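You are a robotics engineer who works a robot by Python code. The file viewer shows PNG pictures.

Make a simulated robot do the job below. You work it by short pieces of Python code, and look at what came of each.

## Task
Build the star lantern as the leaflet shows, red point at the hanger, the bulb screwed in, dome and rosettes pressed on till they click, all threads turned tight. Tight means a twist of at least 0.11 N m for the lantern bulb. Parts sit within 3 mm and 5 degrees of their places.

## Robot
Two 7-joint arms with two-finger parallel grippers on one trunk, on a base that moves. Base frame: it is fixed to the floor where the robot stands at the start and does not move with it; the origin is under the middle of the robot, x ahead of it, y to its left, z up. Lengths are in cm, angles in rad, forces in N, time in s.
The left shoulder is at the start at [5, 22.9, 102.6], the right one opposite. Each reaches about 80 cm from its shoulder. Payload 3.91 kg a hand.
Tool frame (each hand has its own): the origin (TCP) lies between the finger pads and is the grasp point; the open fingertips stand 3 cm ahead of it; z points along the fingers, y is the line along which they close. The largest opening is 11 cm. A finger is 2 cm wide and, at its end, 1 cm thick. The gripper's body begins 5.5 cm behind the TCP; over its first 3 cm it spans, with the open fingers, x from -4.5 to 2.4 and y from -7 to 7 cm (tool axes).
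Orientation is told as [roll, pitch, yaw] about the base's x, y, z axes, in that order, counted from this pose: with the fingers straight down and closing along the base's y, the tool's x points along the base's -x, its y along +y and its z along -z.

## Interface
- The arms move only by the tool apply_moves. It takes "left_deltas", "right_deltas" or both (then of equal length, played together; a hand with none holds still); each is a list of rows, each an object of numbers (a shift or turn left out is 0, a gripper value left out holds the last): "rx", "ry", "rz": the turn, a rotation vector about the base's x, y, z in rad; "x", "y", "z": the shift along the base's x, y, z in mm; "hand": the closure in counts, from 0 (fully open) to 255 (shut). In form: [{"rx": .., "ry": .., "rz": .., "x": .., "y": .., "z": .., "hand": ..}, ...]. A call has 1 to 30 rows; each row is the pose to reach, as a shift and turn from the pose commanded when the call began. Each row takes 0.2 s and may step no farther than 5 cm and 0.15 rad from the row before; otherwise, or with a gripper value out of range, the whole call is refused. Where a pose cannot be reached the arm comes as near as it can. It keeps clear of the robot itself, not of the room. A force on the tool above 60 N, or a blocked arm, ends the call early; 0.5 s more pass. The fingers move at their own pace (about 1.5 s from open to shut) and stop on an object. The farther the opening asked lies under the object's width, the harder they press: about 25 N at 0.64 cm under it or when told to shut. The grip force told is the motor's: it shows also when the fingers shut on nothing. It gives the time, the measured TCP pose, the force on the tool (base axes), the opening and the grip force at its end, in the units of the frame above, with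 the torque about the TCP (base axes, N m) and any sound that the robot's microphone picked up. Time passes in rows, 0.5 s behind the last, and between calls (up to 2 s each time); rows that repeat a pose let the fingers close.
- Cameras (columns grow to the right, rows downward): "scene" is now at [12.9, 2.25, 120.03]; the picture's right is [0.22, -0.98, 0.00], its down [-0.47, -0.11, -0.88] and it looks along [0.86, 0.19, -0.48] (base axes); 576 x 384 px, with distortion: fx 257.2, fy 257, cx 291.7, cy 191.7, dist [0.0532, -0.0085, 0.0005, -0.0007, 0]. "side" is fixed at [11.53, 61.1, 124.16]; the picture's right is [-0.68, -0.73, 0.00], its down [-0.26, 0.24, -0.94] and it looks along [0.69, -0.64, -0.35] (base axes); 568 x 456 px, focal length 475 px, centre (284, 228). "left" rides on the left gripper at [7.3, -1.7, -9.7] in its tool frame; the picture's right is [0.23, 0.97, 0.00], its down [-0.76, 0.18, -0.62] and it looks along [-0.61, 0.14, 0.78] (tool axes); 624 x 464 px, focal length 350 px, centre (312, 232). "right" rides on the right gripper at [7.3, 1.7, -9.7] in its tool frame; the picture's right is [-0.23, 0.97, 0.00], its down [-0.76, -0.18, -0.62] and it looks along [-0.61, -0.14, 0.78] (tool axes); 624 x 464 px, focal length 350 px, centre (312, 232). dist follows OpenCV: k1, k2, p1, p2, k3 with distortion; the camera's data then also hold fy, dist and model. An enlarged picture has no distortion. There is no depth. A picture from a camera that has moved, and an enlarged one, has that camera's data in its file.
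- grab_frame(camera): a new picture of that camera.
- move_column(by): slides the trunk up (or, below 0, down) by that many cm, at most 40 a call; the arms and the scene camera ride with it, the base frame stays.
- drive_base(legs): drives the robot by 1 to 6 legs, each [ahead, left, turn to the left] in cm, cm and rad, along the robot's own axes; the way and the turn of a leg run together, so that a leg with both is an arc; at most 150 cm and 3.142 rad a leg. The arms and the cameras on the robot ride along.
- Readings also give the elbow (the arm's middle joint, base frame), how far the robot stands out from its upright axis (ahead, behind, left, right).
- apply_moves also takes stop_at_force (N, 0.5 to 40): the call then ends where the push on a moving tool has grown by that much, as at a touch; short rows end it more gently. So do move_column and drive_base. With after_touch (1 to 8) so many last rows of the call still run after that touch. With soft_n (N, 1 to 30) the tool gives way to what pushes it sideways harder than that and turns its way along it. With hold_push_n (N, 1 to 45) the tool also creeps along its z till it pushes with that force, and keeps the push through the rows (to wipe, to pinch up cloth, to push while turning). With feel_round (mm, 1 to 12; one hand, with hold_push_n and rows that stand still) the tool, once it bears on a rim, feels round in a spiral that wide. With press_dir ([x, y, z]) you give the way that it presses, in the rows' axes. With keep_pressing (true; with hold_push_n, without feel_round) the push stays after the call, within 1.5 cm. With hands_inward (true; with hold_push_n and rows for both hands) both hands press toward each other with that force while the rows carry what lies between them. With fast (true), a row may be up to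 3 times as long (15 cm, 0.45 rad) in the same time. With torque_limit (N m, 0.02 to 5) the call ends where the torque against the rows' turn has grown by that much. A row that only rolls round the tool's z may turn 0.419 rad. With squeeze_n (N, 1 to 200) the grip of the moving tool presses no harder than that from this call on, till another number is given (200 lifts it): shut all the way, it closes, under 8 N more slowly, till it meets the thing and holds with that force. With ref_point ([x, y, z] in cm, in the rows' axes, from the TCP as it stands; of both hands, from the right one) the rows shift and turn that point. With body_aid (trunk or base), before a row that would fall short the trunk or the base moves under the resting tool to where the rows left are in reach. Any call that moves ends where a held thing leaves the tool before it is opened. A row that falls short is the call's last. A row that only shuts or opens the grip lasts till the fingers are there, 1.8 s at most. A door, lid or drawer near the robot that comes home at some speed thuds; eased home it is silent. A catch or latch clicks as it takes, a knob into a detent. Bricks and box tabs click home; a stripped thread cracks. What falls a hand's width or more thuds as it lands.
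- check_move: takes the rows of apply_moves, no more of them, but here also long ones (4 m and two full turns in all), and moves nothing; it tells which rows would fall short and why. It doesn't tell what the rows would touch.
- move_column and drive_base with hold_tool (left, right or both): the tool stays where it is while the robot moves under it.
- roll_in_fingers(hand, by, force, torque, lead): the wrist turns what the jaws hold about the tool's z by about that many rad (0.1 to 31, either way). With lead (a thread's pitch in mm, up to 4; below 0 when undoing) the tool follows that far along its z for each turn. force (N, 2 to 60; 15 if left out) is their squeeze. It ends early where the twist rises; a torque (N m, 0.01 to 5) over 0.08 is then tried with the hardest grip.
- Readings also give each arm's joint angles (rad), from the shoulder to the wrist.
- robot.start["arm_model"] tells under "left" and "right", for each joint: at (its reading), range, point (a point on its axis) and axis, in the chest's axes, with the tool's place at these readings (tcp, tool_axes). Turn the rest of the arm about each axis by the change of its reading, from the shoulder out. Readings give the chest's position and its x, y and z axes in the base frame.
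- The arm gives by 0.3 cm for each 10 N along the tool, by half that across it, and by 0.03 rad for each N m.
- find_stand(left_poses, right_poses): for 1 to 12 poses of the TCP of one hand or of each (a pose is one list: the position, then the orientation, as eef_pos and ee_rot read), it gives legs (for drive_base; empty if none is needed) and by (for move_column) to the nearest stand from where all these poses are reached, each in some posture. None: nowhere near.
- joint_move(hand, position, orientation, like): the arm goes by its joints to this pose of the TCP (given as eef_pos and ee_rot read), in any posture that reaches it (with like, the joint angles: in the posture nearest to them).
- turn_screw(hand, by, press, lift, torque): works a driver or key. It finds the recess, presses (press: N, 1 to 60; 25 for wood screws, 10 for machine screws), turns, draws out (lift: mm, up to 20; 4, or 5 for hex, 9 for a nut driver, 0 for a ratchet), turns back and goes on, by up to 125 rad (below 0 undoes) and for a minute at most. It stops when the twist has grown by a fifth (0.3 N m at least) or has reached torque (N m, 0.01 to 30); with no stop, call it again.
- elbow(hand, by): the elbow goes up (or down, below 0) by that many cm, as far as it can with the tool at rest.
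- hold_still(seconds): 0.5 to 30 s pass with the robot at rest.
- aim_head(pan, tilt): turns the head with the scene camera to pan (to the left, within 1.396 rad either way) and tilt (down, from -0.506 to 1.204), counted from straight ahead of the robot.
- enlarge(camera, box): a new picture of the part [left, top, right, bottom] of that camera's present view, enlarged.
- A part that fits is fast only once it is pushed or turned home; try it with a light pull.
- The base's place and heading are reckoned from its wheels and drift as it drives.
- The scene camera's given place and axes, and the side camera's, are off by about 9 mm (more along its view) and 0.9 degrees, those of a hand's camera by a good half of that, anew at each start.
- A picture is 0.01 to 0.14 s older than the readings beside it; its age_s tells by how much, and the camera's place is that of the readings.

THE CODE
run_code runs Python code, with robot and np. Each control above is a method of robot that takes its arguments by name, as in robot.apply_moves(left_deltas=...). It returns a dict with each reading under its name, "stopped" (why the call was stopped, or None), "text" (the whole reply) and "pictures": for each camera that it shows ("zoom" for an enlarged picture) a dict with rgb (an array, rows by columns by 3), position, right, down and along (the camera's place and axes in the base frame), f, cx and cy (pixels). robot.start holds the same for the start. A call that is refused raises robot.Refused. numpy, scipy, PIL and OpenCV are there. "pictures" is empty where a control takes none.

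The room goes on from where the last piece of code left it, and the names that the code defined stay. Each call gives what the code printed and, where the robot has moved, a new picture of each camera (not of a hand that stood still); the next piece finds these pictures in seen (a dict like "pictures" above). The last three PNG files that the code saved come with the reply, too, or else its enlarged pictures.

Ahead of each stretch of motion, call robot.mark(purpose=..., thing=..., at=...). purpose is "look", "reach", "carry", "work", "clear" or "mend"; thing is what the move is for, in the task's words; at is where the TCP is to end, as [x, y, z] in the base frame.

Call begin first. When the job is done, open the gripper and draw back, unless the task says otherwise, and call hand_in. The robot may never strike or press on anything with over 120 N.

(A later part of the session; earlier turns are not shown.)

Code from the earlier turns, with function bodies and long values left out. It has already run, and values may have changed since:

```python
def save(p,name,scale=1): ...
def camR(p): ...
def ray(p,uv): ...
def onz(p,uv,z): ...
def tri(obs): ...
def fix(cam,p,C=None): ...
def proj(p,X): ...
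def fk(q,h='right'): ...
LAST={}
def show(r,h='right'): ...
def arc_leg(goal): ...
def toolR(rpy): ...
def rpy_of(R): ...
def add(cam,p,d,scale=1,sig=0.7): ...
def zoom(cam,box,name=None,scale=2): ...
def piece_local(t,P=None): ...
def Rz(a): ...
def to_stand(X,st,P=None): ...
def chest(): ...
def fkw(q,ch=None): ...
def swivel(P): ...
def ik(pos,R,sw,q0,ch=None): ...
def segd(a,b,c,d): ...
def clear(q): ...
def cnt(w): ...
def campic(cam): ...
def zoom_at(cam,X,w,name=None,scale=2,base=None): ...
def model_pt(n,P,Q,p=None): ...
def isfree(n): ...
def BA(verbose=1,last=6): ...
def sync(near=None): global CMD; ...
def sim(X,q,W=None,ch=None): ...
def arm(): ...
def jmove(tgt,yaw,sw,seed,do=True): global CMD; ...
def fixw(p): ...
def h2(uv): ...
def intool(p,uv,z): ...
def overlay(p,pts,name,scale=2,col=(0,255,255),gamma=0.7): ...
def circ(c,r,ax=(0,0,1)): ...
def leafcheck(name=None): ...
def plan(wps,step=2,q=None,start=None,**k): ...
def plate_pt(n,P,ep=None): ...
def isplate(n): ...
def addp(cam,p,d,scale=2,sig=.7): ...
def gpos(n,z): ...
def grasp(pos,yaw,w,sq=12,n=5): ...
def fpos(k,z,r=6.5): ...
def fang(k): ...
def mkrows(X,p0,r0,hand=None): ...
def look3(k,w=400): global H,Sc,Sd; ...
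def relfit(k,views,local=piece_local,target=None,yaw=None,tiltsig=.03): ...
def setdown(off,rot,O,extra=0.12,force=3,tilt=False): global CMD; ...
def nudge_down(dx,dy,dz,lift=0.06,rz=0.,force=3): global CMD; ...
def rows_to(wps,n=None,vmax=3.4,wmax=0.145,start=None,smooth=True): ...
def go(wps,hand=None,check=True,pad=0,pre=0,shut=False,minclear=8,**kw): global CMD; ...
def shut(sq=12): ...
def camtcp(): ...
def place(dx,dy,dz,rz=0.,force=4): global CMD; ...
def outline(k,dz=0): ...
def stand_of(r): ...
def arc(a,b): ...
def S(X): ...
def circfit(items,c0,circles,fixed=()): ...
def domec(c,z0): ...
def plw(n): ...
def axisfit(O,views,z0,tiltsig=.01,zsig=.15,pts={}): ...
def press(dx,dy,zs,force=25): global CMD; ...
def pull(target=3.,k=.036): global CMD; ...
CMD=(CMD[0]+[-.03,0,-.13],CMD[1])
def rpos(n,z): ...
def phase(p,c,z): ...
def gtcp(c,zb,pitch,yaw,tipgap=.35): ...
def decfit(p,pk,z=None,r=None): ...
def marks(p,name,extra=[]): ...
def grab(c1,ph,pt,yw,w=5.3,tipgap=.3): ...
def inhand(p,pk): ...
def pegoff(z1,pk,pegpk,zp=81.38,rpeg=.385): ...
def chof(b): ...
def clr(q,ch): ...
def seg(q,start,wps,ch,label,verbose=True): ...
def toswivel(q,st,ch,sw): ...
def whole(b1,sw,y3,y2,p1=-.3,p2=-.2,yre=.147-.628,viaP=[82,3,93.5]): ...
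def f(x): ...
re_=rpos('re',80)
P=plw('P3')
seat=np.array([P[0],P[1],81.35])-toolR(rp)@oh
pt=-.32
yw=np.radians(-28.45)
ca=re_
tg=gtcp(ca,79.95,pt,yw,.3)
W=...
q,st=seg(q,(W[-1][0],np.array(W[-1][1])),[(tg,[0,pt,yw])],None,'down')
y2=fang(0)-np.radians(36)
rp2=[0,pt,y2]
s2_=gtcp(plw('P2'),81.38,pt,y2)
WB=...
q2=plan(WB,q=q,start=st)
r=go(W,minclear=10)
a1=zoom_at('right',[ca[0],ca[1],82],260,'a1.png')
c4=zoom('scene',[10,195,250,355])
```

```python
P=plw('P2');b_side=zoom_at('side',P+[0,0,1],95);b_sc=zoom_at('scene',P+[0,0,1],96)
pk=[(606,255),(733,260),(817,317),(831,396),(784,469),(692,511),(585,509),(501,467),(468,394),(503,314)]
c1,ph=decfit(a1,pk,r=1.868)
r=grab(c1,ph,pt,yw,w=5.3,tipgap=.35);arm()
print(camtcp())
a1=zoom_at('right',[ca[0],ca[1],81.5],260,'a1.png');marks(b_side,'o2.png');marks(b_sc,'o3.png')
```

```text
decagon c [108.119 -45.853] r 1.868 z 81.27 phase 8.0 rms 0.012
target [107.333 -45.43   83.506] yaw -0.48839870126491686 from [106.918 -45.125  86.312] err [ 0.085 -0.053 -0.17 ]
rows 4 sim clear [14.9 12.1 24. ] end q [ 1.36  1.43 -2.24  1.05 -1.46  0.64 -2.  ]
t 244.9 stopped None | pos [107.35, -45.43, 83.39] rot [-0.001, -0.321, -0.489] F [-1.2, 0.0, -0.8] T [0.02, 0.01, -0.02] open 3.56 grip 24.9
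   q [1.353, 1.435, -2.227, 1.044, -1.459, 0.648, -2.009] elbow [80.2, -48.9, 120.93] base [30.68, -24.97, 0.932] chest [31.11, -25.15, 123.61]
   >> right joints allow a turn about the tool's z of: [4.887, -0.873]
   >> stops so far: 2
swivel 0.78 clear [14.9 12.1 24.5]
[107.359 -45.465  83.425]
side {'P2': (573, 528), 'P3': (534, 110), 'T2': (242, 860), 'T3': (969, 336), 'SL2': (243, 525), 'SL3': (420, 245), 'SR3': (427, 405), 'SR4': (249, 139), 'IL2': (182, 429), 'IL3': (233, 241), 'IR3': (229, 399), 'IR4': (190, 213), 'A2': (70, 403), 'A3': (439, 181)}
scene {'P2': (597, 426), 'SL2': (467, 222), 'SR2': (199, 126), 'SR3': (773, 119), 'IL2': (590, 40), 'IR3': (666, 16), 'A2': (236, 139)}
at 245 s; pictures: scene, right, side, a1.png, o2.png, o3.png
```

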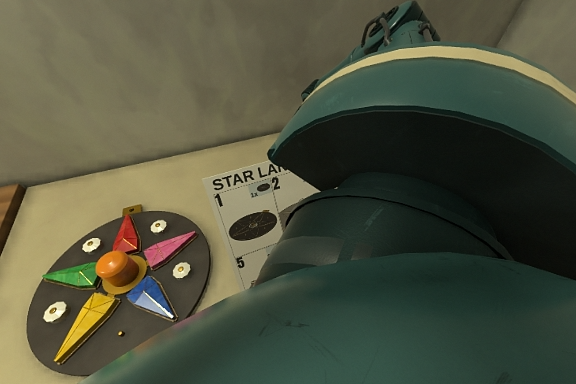

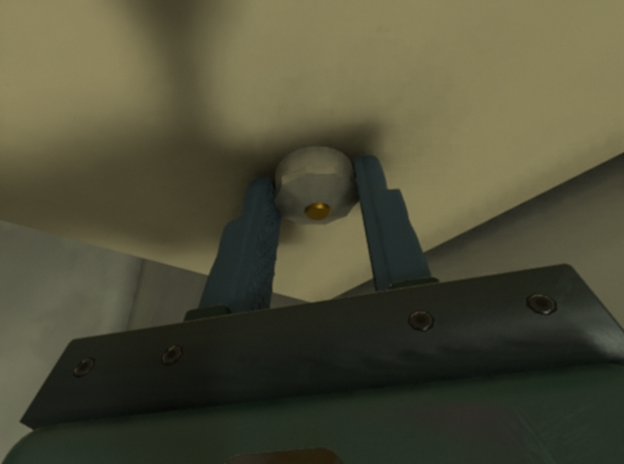

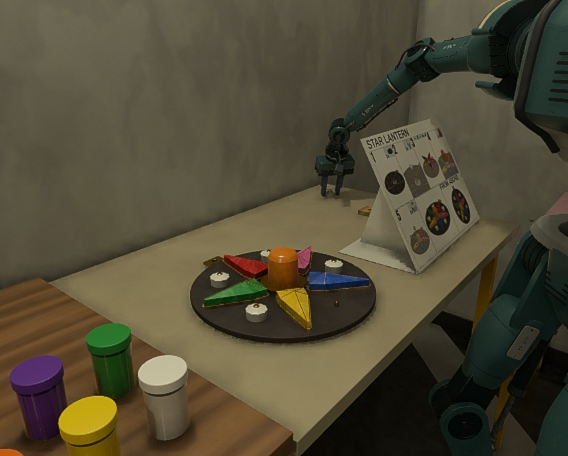

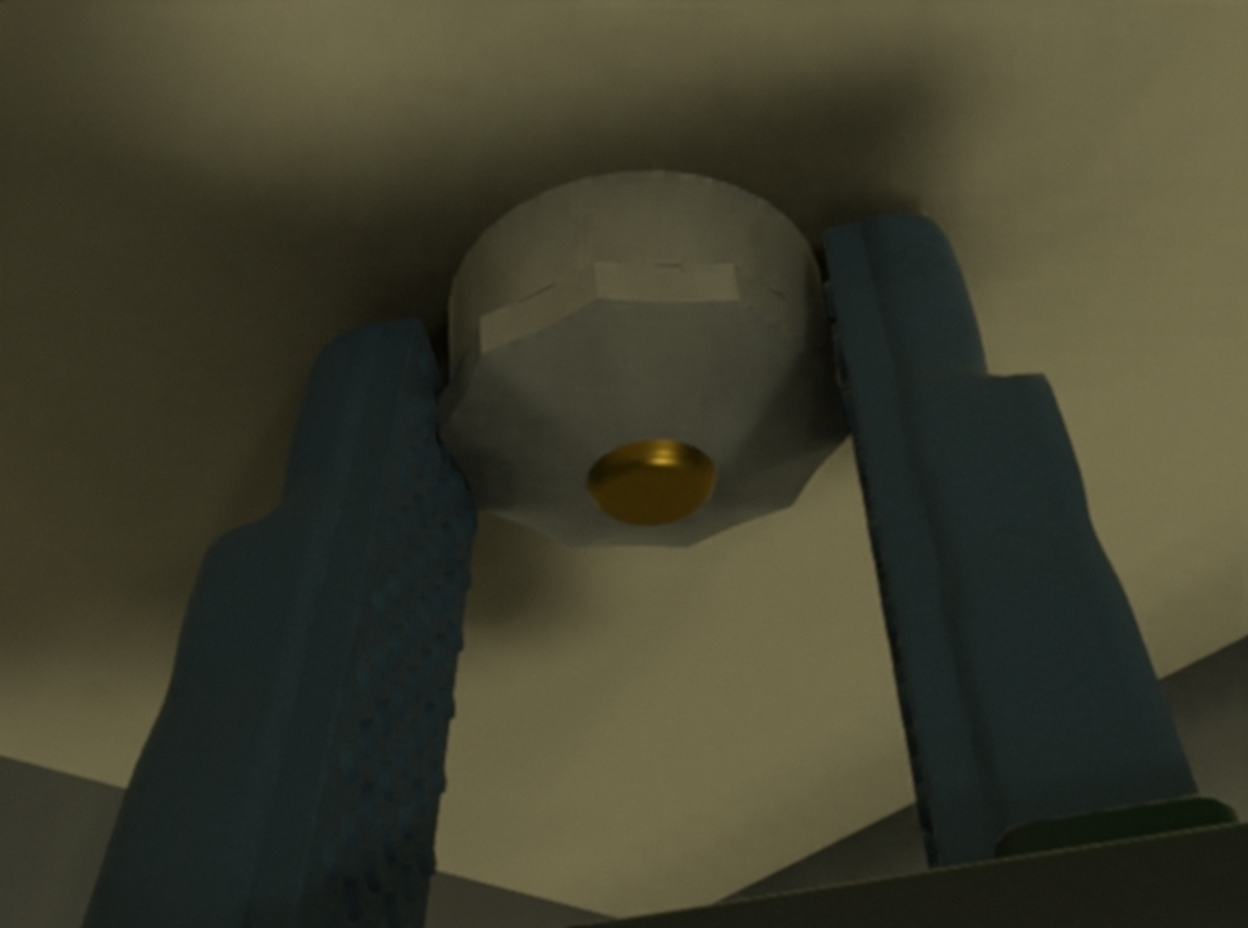

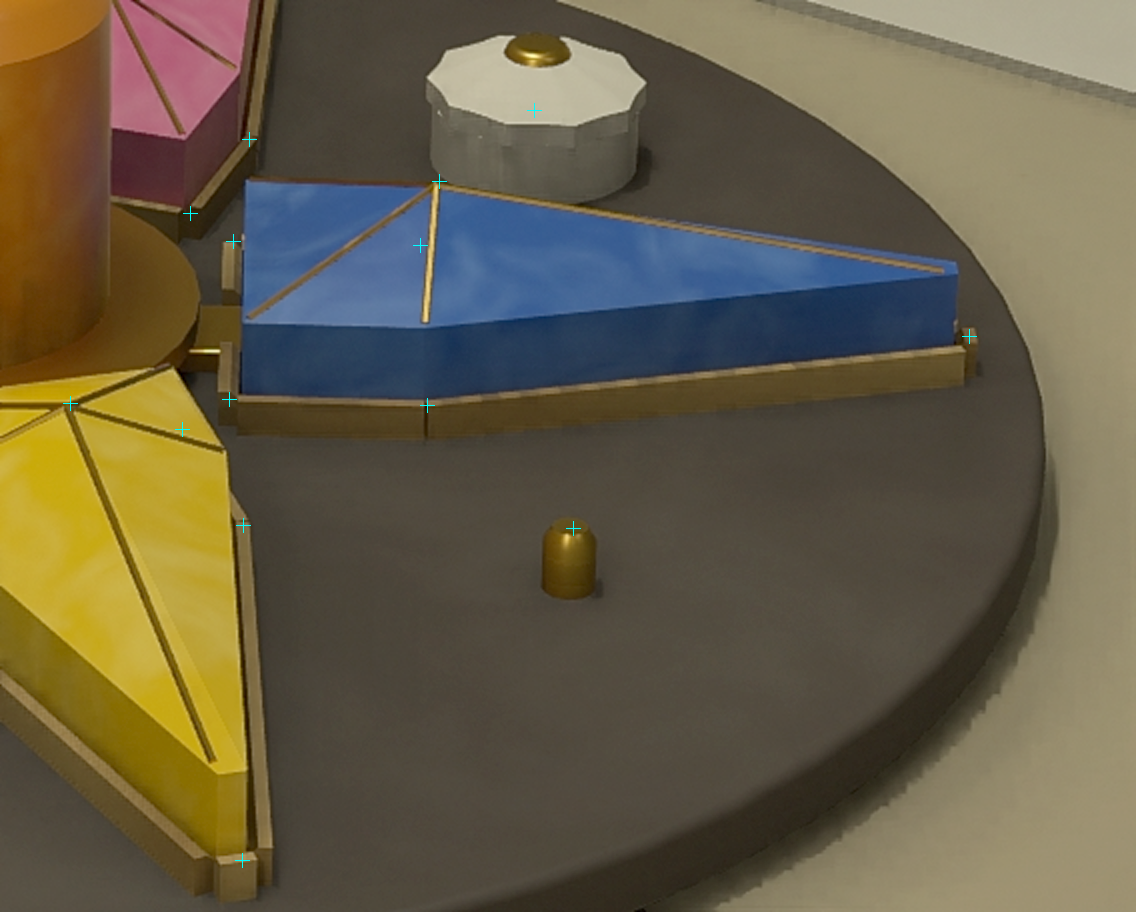

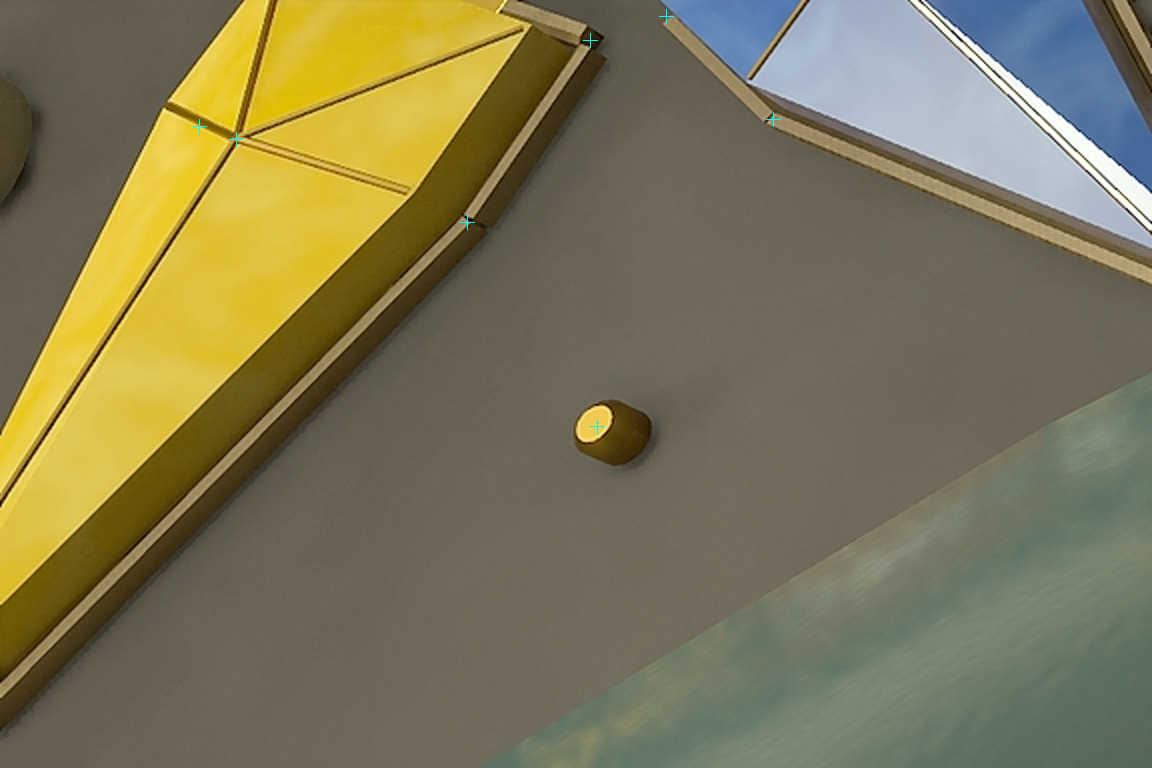

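```python
pk=[(597,297),(738,301),(850,432),(795,504),(690,546),(571,547),(479,509),(440,432),(480,352)]
oh=inhand(a1,pk)
Pm,e2=tri([(fixw(b_side),h2((570.5,527))),(fixw(b_sc),h2((594,424)))]);print(Pm-P,e2)
seat=np.array([Pm[0],Pm[1],81.38])-toolR(rp2)@oh;print(seat)
WB=[(CMD[0]+[-1,1,4],CMD[1]),([103,-30,92],rp2),([96,-8,95],rp2),([80,5,96],rp2),([65,6,95],rp2),(seat+[.5,0,6],rp2),(seat+[0,-.1,2.3],rp2)]
robot.mark(purpose='carry',thing='rosette',at=[float(v) for v in seat])
r=go(WB,minclear=11);arm();leafcheck()
a1=zoom('right',[0,0,624,464]); a2=zoom_at('side',P+[0,0,1],95);a3=zoom_at('scene',P+[0,0,1],96)
marks(a1,'o1.png');marks(a2,'o2.png');marks(a3,'o3.png')
print(camtcp(),CMD[0])
```

```text
decagon c [108.123 -45.983] r 1.868 z 81.29 phase 8.4 rms 0.010
bottom centre in tool [ 0.248 -0.099  3.665] tips above bottom 0.41
[0.029 0.032 0.022] [0.009 0.009]
[58.33   6.051 84.937]
rows 29 sim clear [12.1 12.  19.7] end q [ 1.4   0.1  -1.97  1.51 -1.81  1.46 -0.24]
t 251.0 stopped None | pos [58.47, 5.83, 87.26] rot [-0.004, -0.324, -0.482] F [0.0, 0.1, 0.1] T [0.02, 0.0, -0.03] open 3.54 grip 24.6
   q [1.365, 0.131, -1.901, 1.524, -1.854, 1.525, -0.25] elbow [72.25, -12.13, 115.94] base [30.68, -24.97, 0.932] chest [31.11, -25.04, 123.0]
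   >> right joints allow a turn about the tool's z of: [3.491, -2.793]
   >> stops so far: 2
swivel 1.45 clear [10.3 10.2 29.7]
leaflet shift px (15 px = 1 cm) [(0, 0, 0.75), (0, 0, 0.9), (0, 0, 0.98)]
right {'P0': (1235, 460), 'P2': (636, 299), 'P3': (601, 564), 'P4': (880, 597), 'T0': (1086, 567), 'T3': (404, 458), 'T4': (684, 626), 'SL0': (1077, 488), 'SL1': (1182, 306), 'SL2': (823, 307), 'SL3': (664, 499), 'SL4': (829, 561), 'SR0': (943, 543), 'SR1': (1170, 410), 'SR2': (1055, 258), 'SR3': (689, 403), 'SR4': (720, 546), 'IL0': (1044, 462), 'IL1': (1055, 352), 'IL2': (823, 382), 'IL3': (747, 497), 'IL4': (875, 529), 'IR0': (906, 524), 'IR1': (1065, 442), 'IR2': (1024, 343), 'IR3': (789, 403), 'IR4': (760, 510), 'A0': (1032, 575), 'A1': (1229, 430), 'A2': (972, 354), 'A3': (678, 523), 'A4': (785, 611)}
side {'P2': (573, 528), 'P3': (534, 110), 'T2': (242, 860), 'T3': (969, 336), 'SL2': (243, 525), 'SL3': (420, 245), 'SR3': (427, 405), 'SR4': (249, 139), 'IL2': (182, 429), 'IL3': (233, 241), 'IR3': (229, 399), 'IR4': (190, 213), 'A2': (70, 403), 'A3': (439, 181)}
scene {'P2': (594, 420), 'SL2': (465, 214), 'SR2': (195, 118), 'SR3': (772, 111), 'IL2': (589, 32), 'IR3': (665, 7), 'A2': (232, 131)}
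[58.414  5.642 87.229] [58.33   5.951 87.237]
at 251 s; pictures: scene, right, side, o1.png, o2.png, o3.png
```

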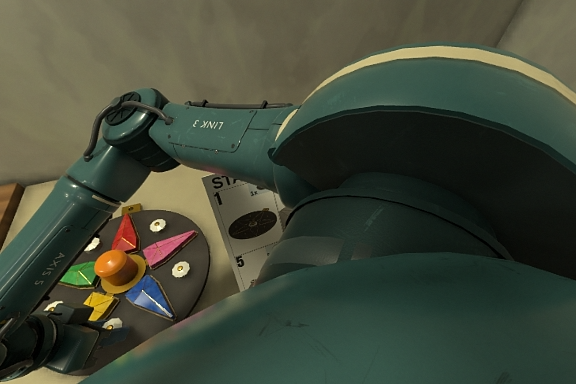

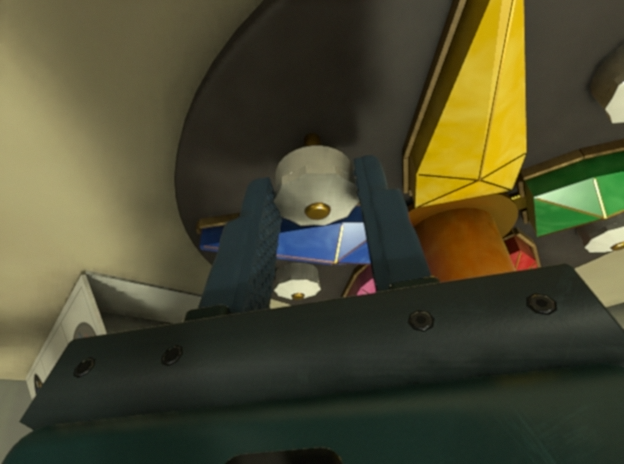

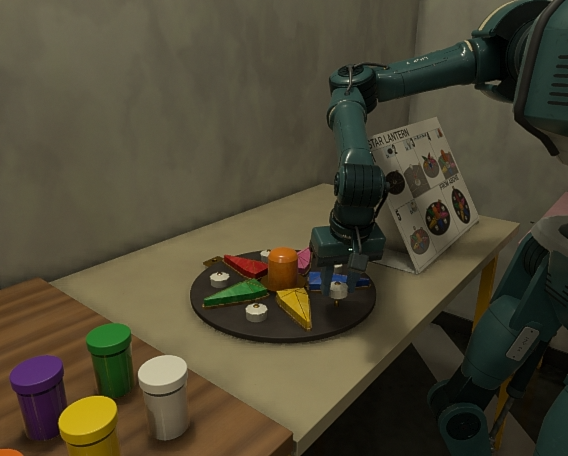

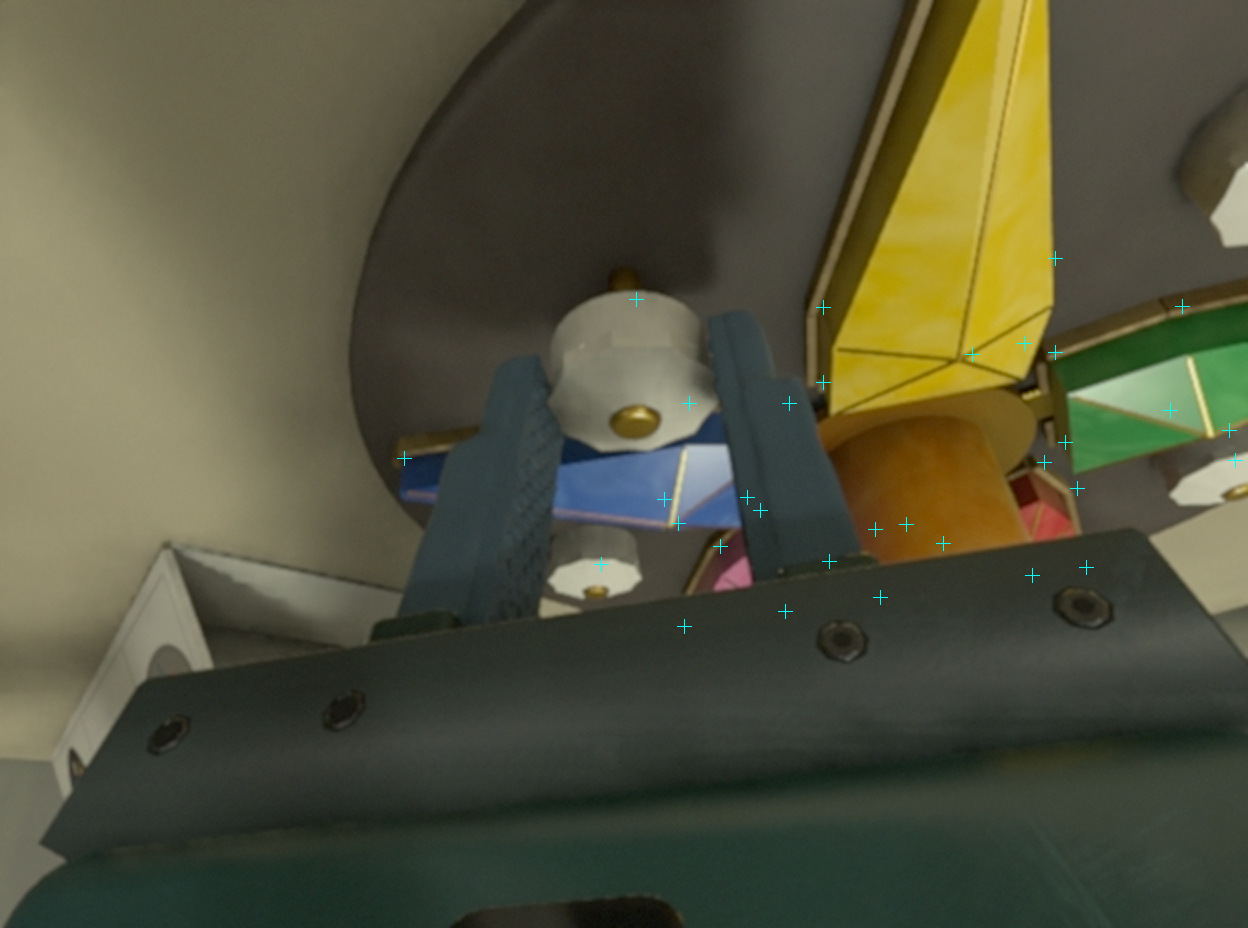

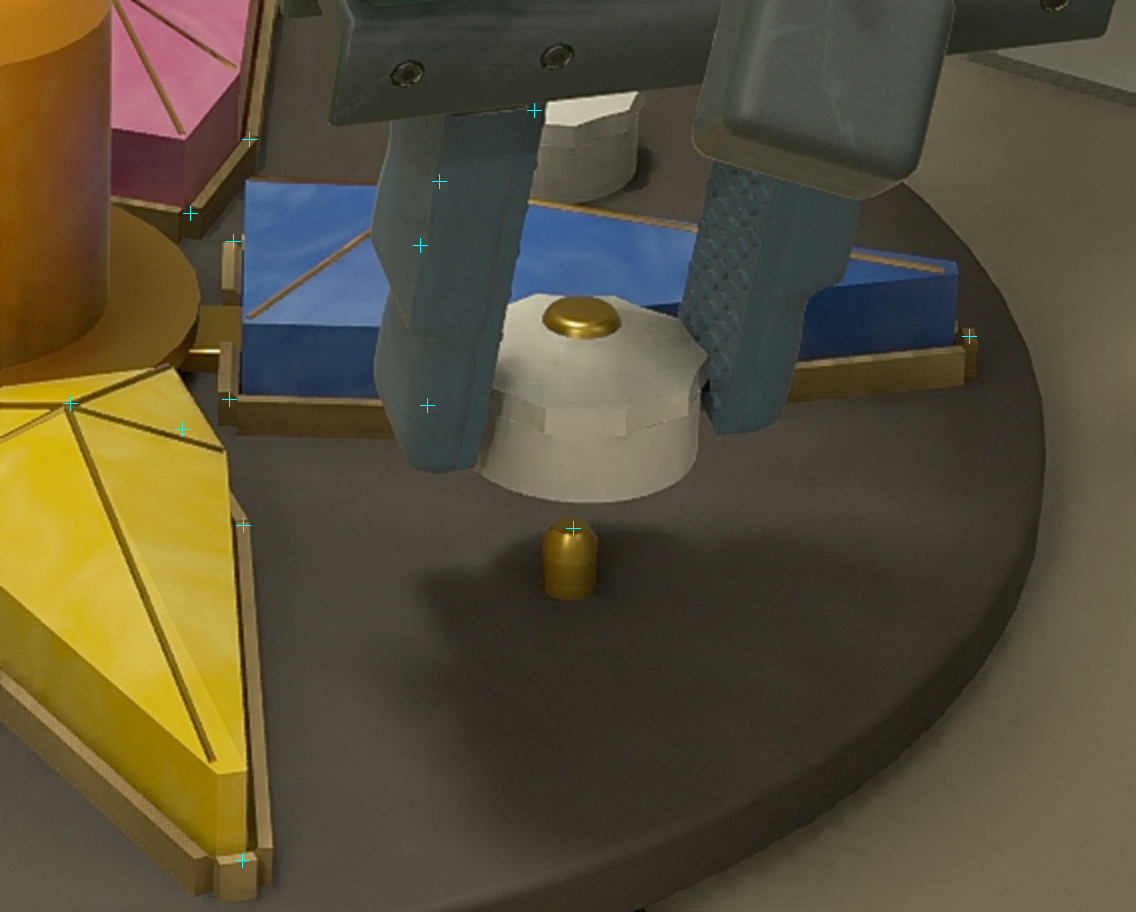

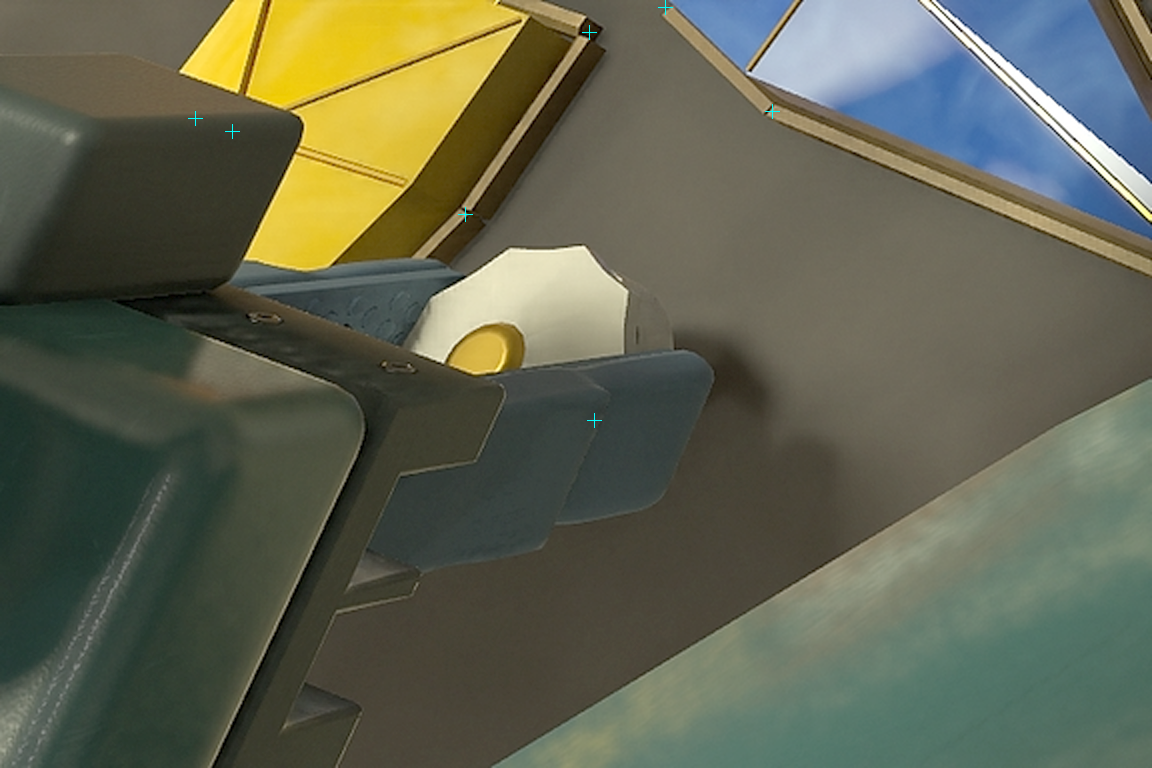

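```python
B,e=tri([(fixw(a2),h2((582,317))),(fixw(a3),h2((485,355)))]);d=B-Pm;print(d,e)
O=np.array([Pm[0],Pm[1],81.38])
off,tl_=axisfit(O,[(a1,{'SL2':(812,310),'SL1':(1166,309),'A2':(961,359),'A3':(671,525)},[(1.75,0,[(562,317),(592,298),(630,291),(665,295),(692,311)])],{2.0:(635,422)}),
 (a2,{'T3':(968,336),'SR3':(426,405),'T2':(238,860),'A2':(69,407)},[(1.75,0,[(490,477),(535,495),(585,502),(635,496),(680,477)])],{2.0:(582,317)}),
 (a3,{'SL2':(466,213),'SR3':(771,110),'IL2':(588,31)},[],{2.0:(485,355)})],2.3)
m=(d[:2]+off[:2])/2;assert np.linalg.norm(d[:2]-off[:2])<.15
r=place(-m[0],-m[1]-.04,2.2,force=12);arm()
print(camtcp())
a2=zoom_at('side',P+[0,0,1],95,'a2.png')
```

```text
[ 0.081 -0.11   3.404] [0.04 0.04]
right plate {'SL2': 0.4, 'SL1': 0.8, 'A2': 1.6, 'A3': 1.1} part [ 0.7  0.3 -0.2  0.2  0.1 -0.1 -1.1] [ 0.224 -0.055 -0.071]
side plate {'T3': 0.6, 'SR3': 0.1, 'T2': 0.9, 'A2': 2.0} part [-0.4  0.4  1.   0.4  0.3 -0.4  0.8] [ 0.049 -0.02   0.044]
scene plate {'SL2': 1.0, 'SR3': 0.3, 'IL2': 0.5} part [0.6 1.7] [ 0.072  0.039 -0.063]
offset [ 0.034 -0.123  2.275] tilt [-0.002 -0.   ] sd [0.031 0.03  0.023 0.01  0.01 ]
t 252.9 stopped None | pos [58.21, 5.95, 84.89] rot [-0.001, -0.328, -0.48] F [2.4, -1.8, 0.3] T [-0.06, -0.09, 0.02] open 3.54 grip 24.3
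   q [1.326, 0.105, -1.923, 1.464, -1.88, 1.496, -0.262] elbow [71.28, -11.57, 114.82] base [30.69, -24.97, 0.932] chest [31.12, -25.06, 122.99]
   >> right joints allow a turn about the tool's z of: [3.665, -2.793]
   >> stops so far: 2
moved [-0.14   0.315 -2.24 ]
swivel 1.45 clear [ 9.3  9.3 30.6]
[58.274  5.957 84.988]
at 253 s; pictures: scene, right, side, a2.png
```

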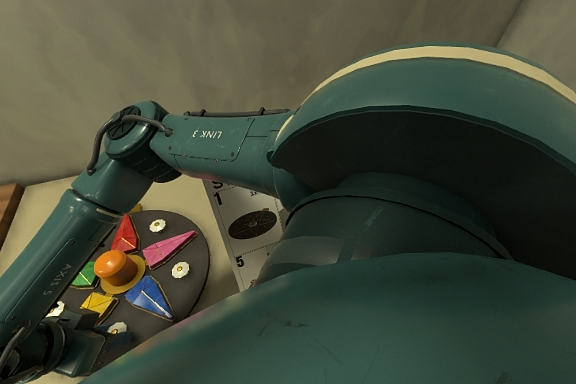

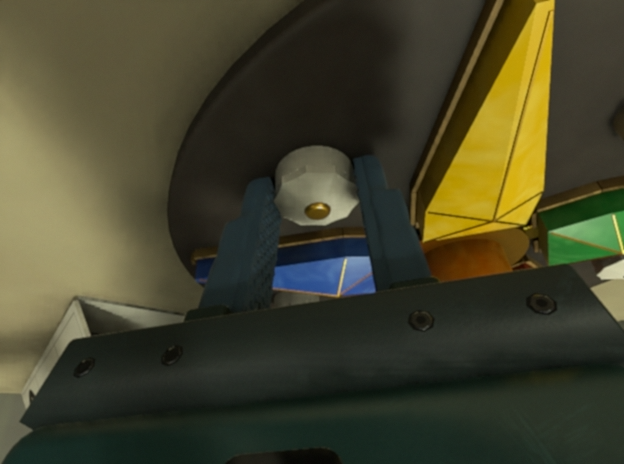

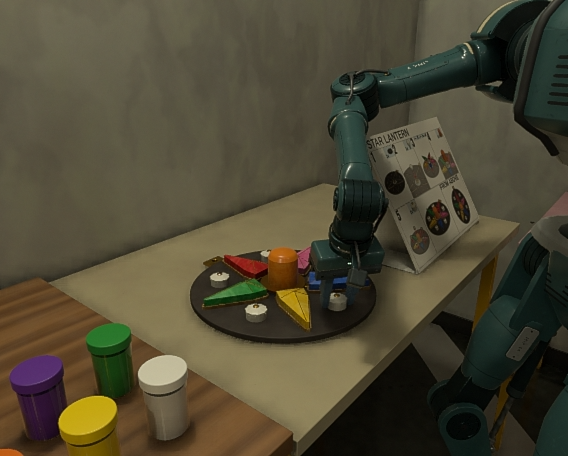

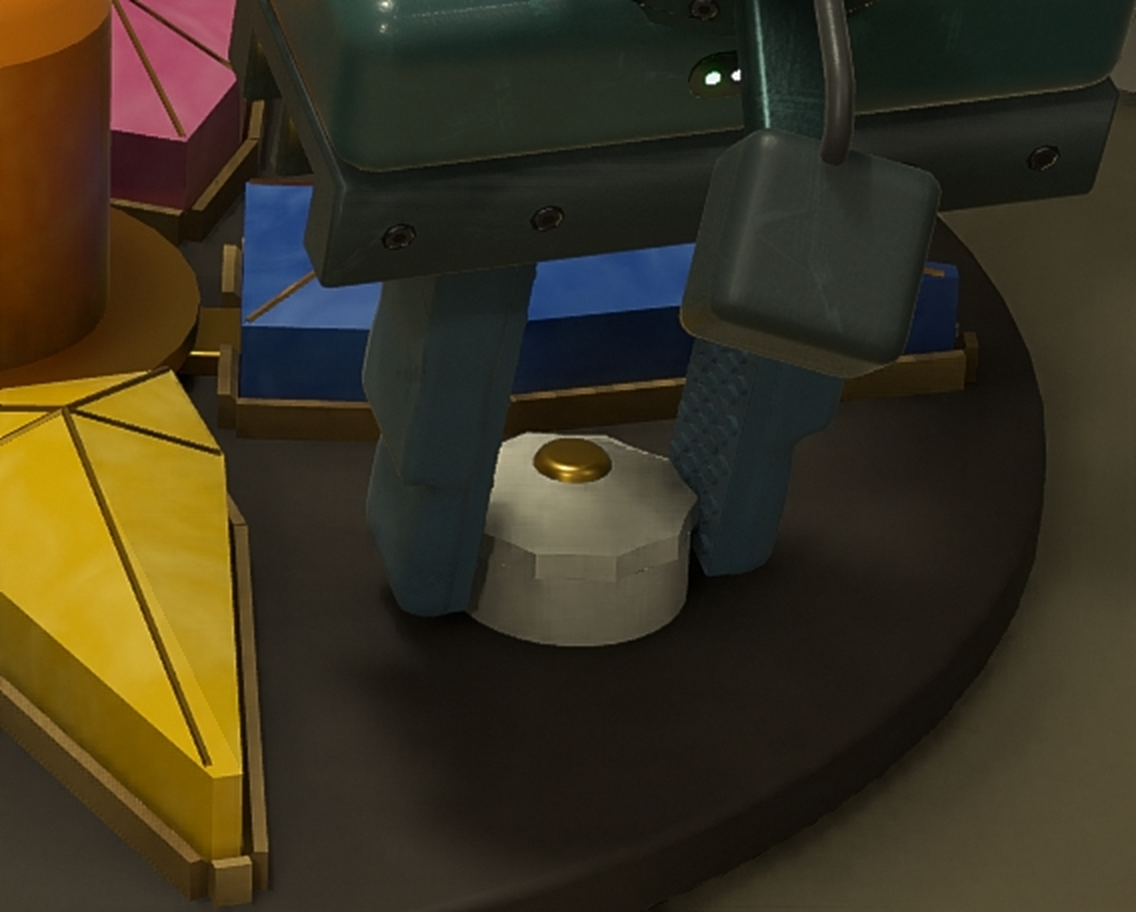

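```python
robot.mark(purpose='work',thing='rosette',at=[float(v) for v in seat])
r=press(.07,-.06,[.15,.3,.45,.55,.6])
if 'heard' in r['text']:
    t0=camtcp();r=pull(2.5,.034);print('rose by',camtcp()-t0)
arm();leafcheck()
a2=zoom_at('side',P+[0,0,1],95,'a2.png')
```

```text
t 254.0 stopped None | pos [58.32, 5.9, 84.8] rot [-0.001, -0.327, -0.482] F [0.6, -3.5, 13.0] T [-0.14, -0.04, -0.05] open 3.54 grip 25.4
   q [1.323, 0.105, -1.925, 1.461, -1.881, 1.491, -0.265] elbow [71.64, -11.72, 114.74] base [30.68, -24.97, 0.932] chest [31.07, -25.13, 123.1]
   >> right joints allow a turn about the tool's z of: [3.665, -2.793]
   >> heard: snap
   >> stops so far: 2
moved [-0.015  0.011 -0.188]
t 254.7 stopped None | pos [58.33, 5.9, 84.81] rot [-0.002, -0.323, -0.481] F [0.5, 0.9, -0.6] T [0.0, -0.05, -0.01] open 3.54 grip 24.6
   q [1.325, 0.108, -1.925, 1.468, -1.881, 1.489, -0.262] elbow [71.68, -11.6, 114.7] base [30.68, -24.97, 0.933] chest [31.11, -25.11, 123.0]
   >> right joints allow a turn about the tool's z of: [3.665, -2.793]
   >> stops so far: 2
rose by [-0.055 -0.075  0.067]
swivel 1.45 clear [ 9.2  9.2 30.5]
leaflet shift px (15 px = 1 cm) [(0, 0, 0.92), (0, 0, 0.9), (0, 0, 0.98)]
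at 255 s; pictures: scene, side, a2.png
```

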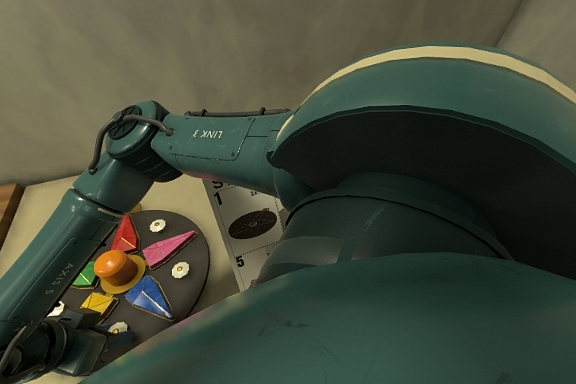

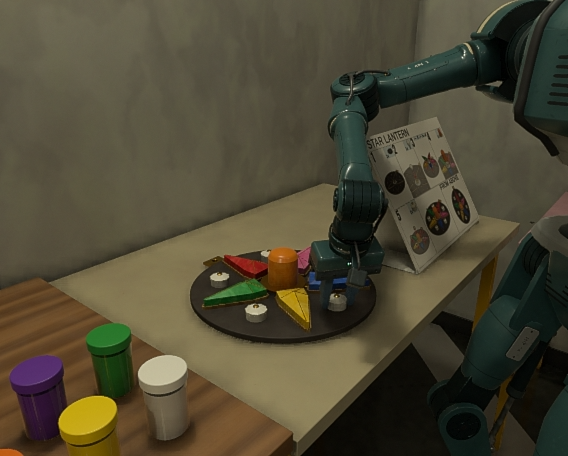

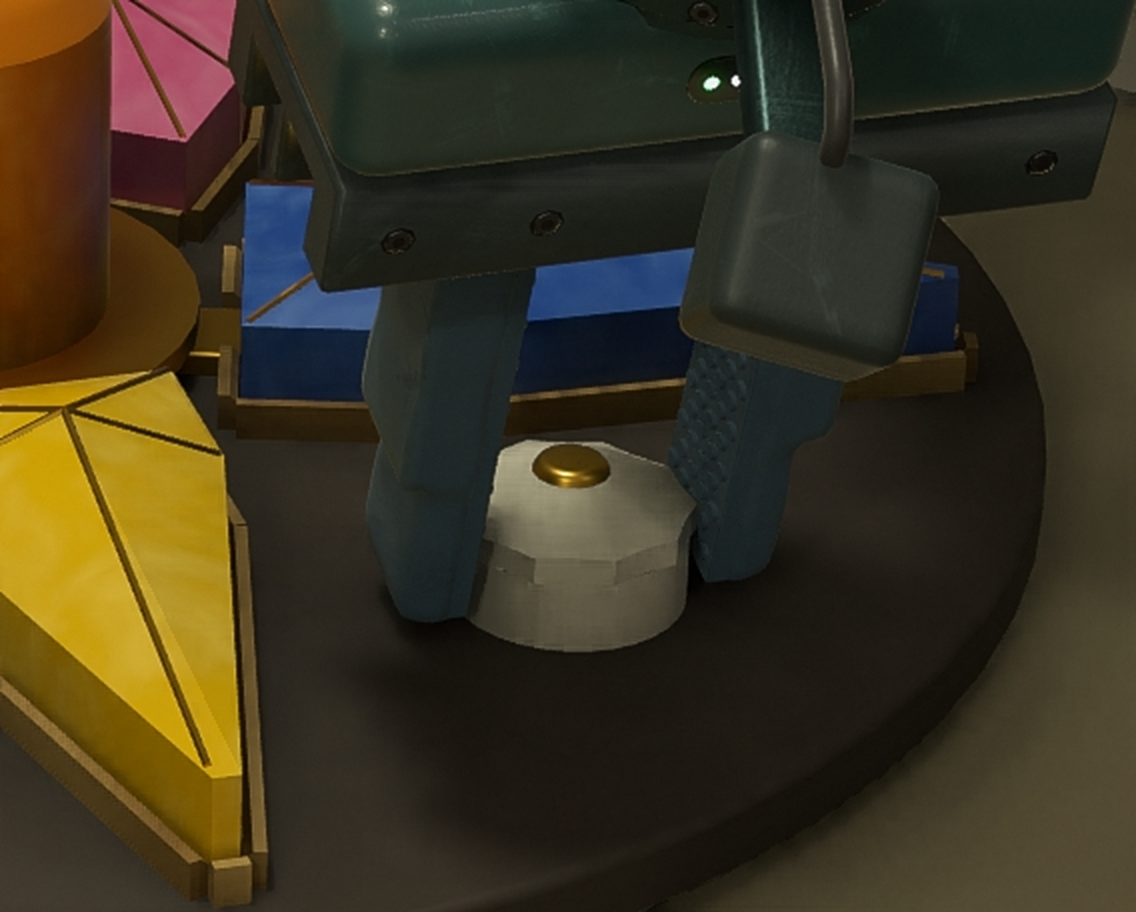

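```python
t0=camtcp();r=pull(3.,.037);print('rose by',camtcp()-t0)
a2=zoom_at('side',P+[0,0,1],95,'a2.png')
WE=[(CMD[0]+[-.2,.1,6],CMD[1]),([54,7,104],CMD[1])]
q=plan(WE,step=1);print(LAST['left_eef_pos'],LAST['left_elbow'],fkw(q)[2][5])
```

```text
t 255.4 stopped None | pos [58.33, 5.9, 84.81] rot [-0.002, -0.322, -0.478] F [-0.9, -0.3, -2.7] T [-0.01, -0.04, -0.01] open 3.57 grip 24.8
   q [1.325, 0.11, -1.925, 1.47, -1.881, 1.489, -0.262] elbow [71.58, -11.92, 114.75] base [30.68, -24.97, 0.933] chest [31.11, -25.09, 123.01]
   >> right joints allow a turn about the tool's z of: [3.665, -2.793]
   >> stops so far: 2
rose by [0.016 0.012 0.   ]
1 [58.3  6.  86.7 -0.5] [ 1.36  0.12 -1.9   1.51 -1.86  1.52 -0.26] 0.000 [ 72. -12. 116.] sw 1.45 [10.1 10.1 30. ]
2 [58.2  6.  89.1 -0.5] [ 1.4   0.13 -1.88  1.55 -1.83  1.55 -0.25] 0.000 [ 72. -12. 117.] sw 1.45 [11.3 11.3 29.4]
3 [57.7  6.1 92.  -0.5] [ 1.44  0.14 -1.84  1.59 -1.78  1.6  -0.23] 0.000 [ 73. -12. 119.] sw 1.45 [12.7 12.7 29. ]
4 [57.   6.3 94.8 -0.5] [ 1.49  0.13 -1.8   1.62 -1.74  1.65 -0.22] 0.000 [ 73. -11. 120.] sw 1.46 [14.1 14.2 28.7]
5 [56.   6.5 97.6 -0.5] [ 1.53  0.11 -1.76  1.63 -1.69  1.7  -0.2 ] 0.000 [ 72. -11. 121.] sw 1.47 [15.5 15.7 28.6]
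6 [ 55.2   6.7 100.2  -0.5] [ 1.57  0.1  -1.72  1.64 -1.64  1.74 -0.19] 0.000 [ 72. -11. 123.] sw 1.47 [16.7 17.  28.5]
7 [ 54.6   6.9 102.3  -0.5] [ 1.6   0.08 -1.69  1.64 -1.61  1.77 -0.19] 0.000 [ 72. -10. 124.] sw 1.47 [17.7 18.1 28.4]
8 [ 54.2   7.  103.4  -0.5] [ 1.62  0.07 -1.67  1.63 -1.59  1.79 -0.18] 0.000 [ 71. -10. 124.] sw 1.47 [18.3 18.7 28.5]
9 [ 54.    7.  104.   -0.5] [ 1.63  0.07 -1.66  1.63 -1.58  1.8  -0.18] 0.000 [ 71. -10. 125.] sw 1.47 [18.5 19.  28.5]
every row is in reach
[37.1, 19.23, 135.54] [9.26, 11.0, 147.31] [ 48.689   9.752 122.033]
at 255 s; pictures: scene, side, a2.png
```

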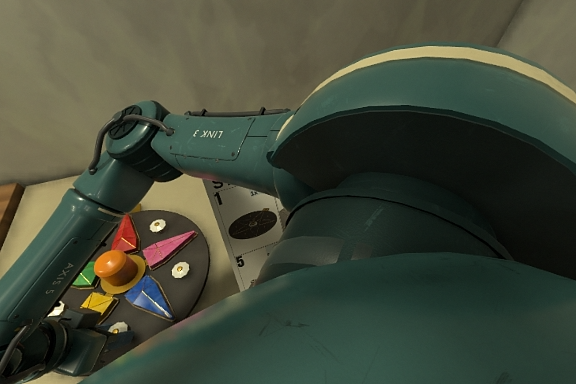

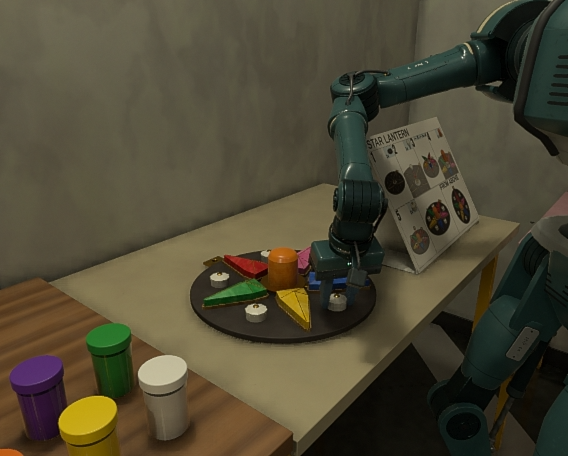

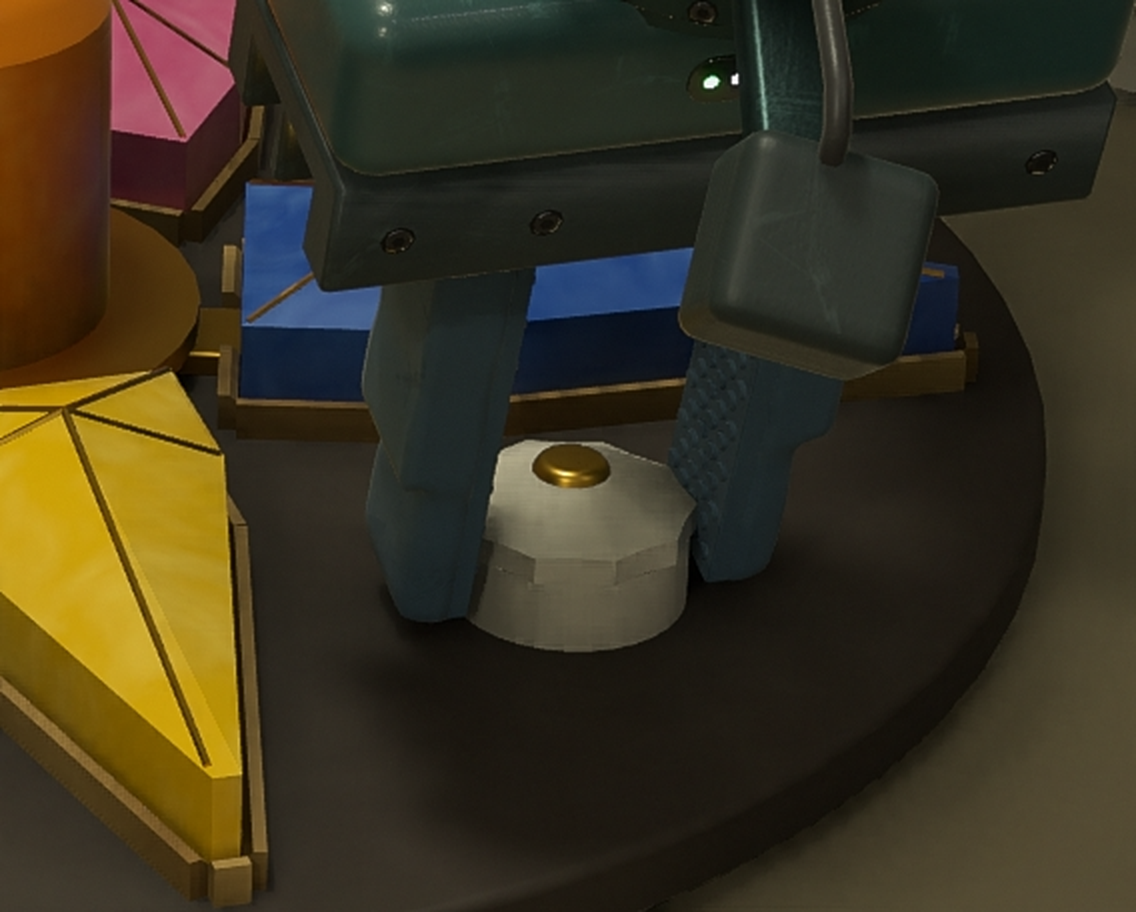

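```python
WE=[(CMD[0]+[-.2,.1,6],CMD[1]),([55.5,4.5,104],CMD[1])]
robot.mark(purpose='clear',thing='rosette',at=[55.5,4.5,104.])
r=robot.apply_moves(right_deltas=[dict(hand=cnt(5.3))]);show(r)
r=go(WE,hand=[cnt(5.3)]*3+[0],minclear=9);arm();leafcheck()
f1=zoom('side',[180,200,390,368],'f1.png');f2=zoom('scene',[10,195,250,355],'f2.png');f3=zoom('side',[400,165,500,245],'f3.png')
```

```text
t 256.0 stopped None | pos [58.54, 5.91, 84.92] rot [-0.001, -0.322, -0.481] F [0.0, 0.9, -0.2] T [-0.01, -0.02, 0.0] open 5.25 grip 0.0
   q [1.326, 0.11, -1.923, 1.466, -1.88, 1.489, -0.267] elbow [71.53, -12.02, 114.88] base [30.68, -24.97, 0.932] chest [31.1, -25.11, 123.03]
   >> left_mean force: [-0.3, -0.03, -0.01]
   >> right_mean force: [-0.49, 0.47, -1.23]
   >> right joints allow a turn about the tool's z of: [3.665, -2.793]
   >> stops so far: 2
rows 9 sim clear [10.1 10.1 25.7] end q [ 1.63  0.16 -1.66  1.75 -1.57  1.79 -0.15]
t 258.2 stopped None | pos [55.44, 4.63, 103.88] rot [-0.004, -0.321, -0.478] F [0.4, 0.2, 1.4] T [-0.01, -0.02, -0.01] open 10.96 grip 0.0
   q [1.679, 0.148, -1.719, 1.744, -1.532, 1.742, -0.154] elbow [72.75, -11.55, 126.39] base [30.68, -24.97, 0.932] chest [31.11, -25.13, 123.1]
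   >> right joints allow a turn about the tool's z of: [3.142, -2.793]
   >> stops so far: 2
swivel 1.40 clear [19.5 20.1 25.8]
leaflet shift px (15 px = 1 cm) [(0, 0, 0.74), (0, 0, 0.89), (0, 0, 0.98)]
at 258 s; pictures: scene, right, side, f1.png, f2.png, f3.png
```

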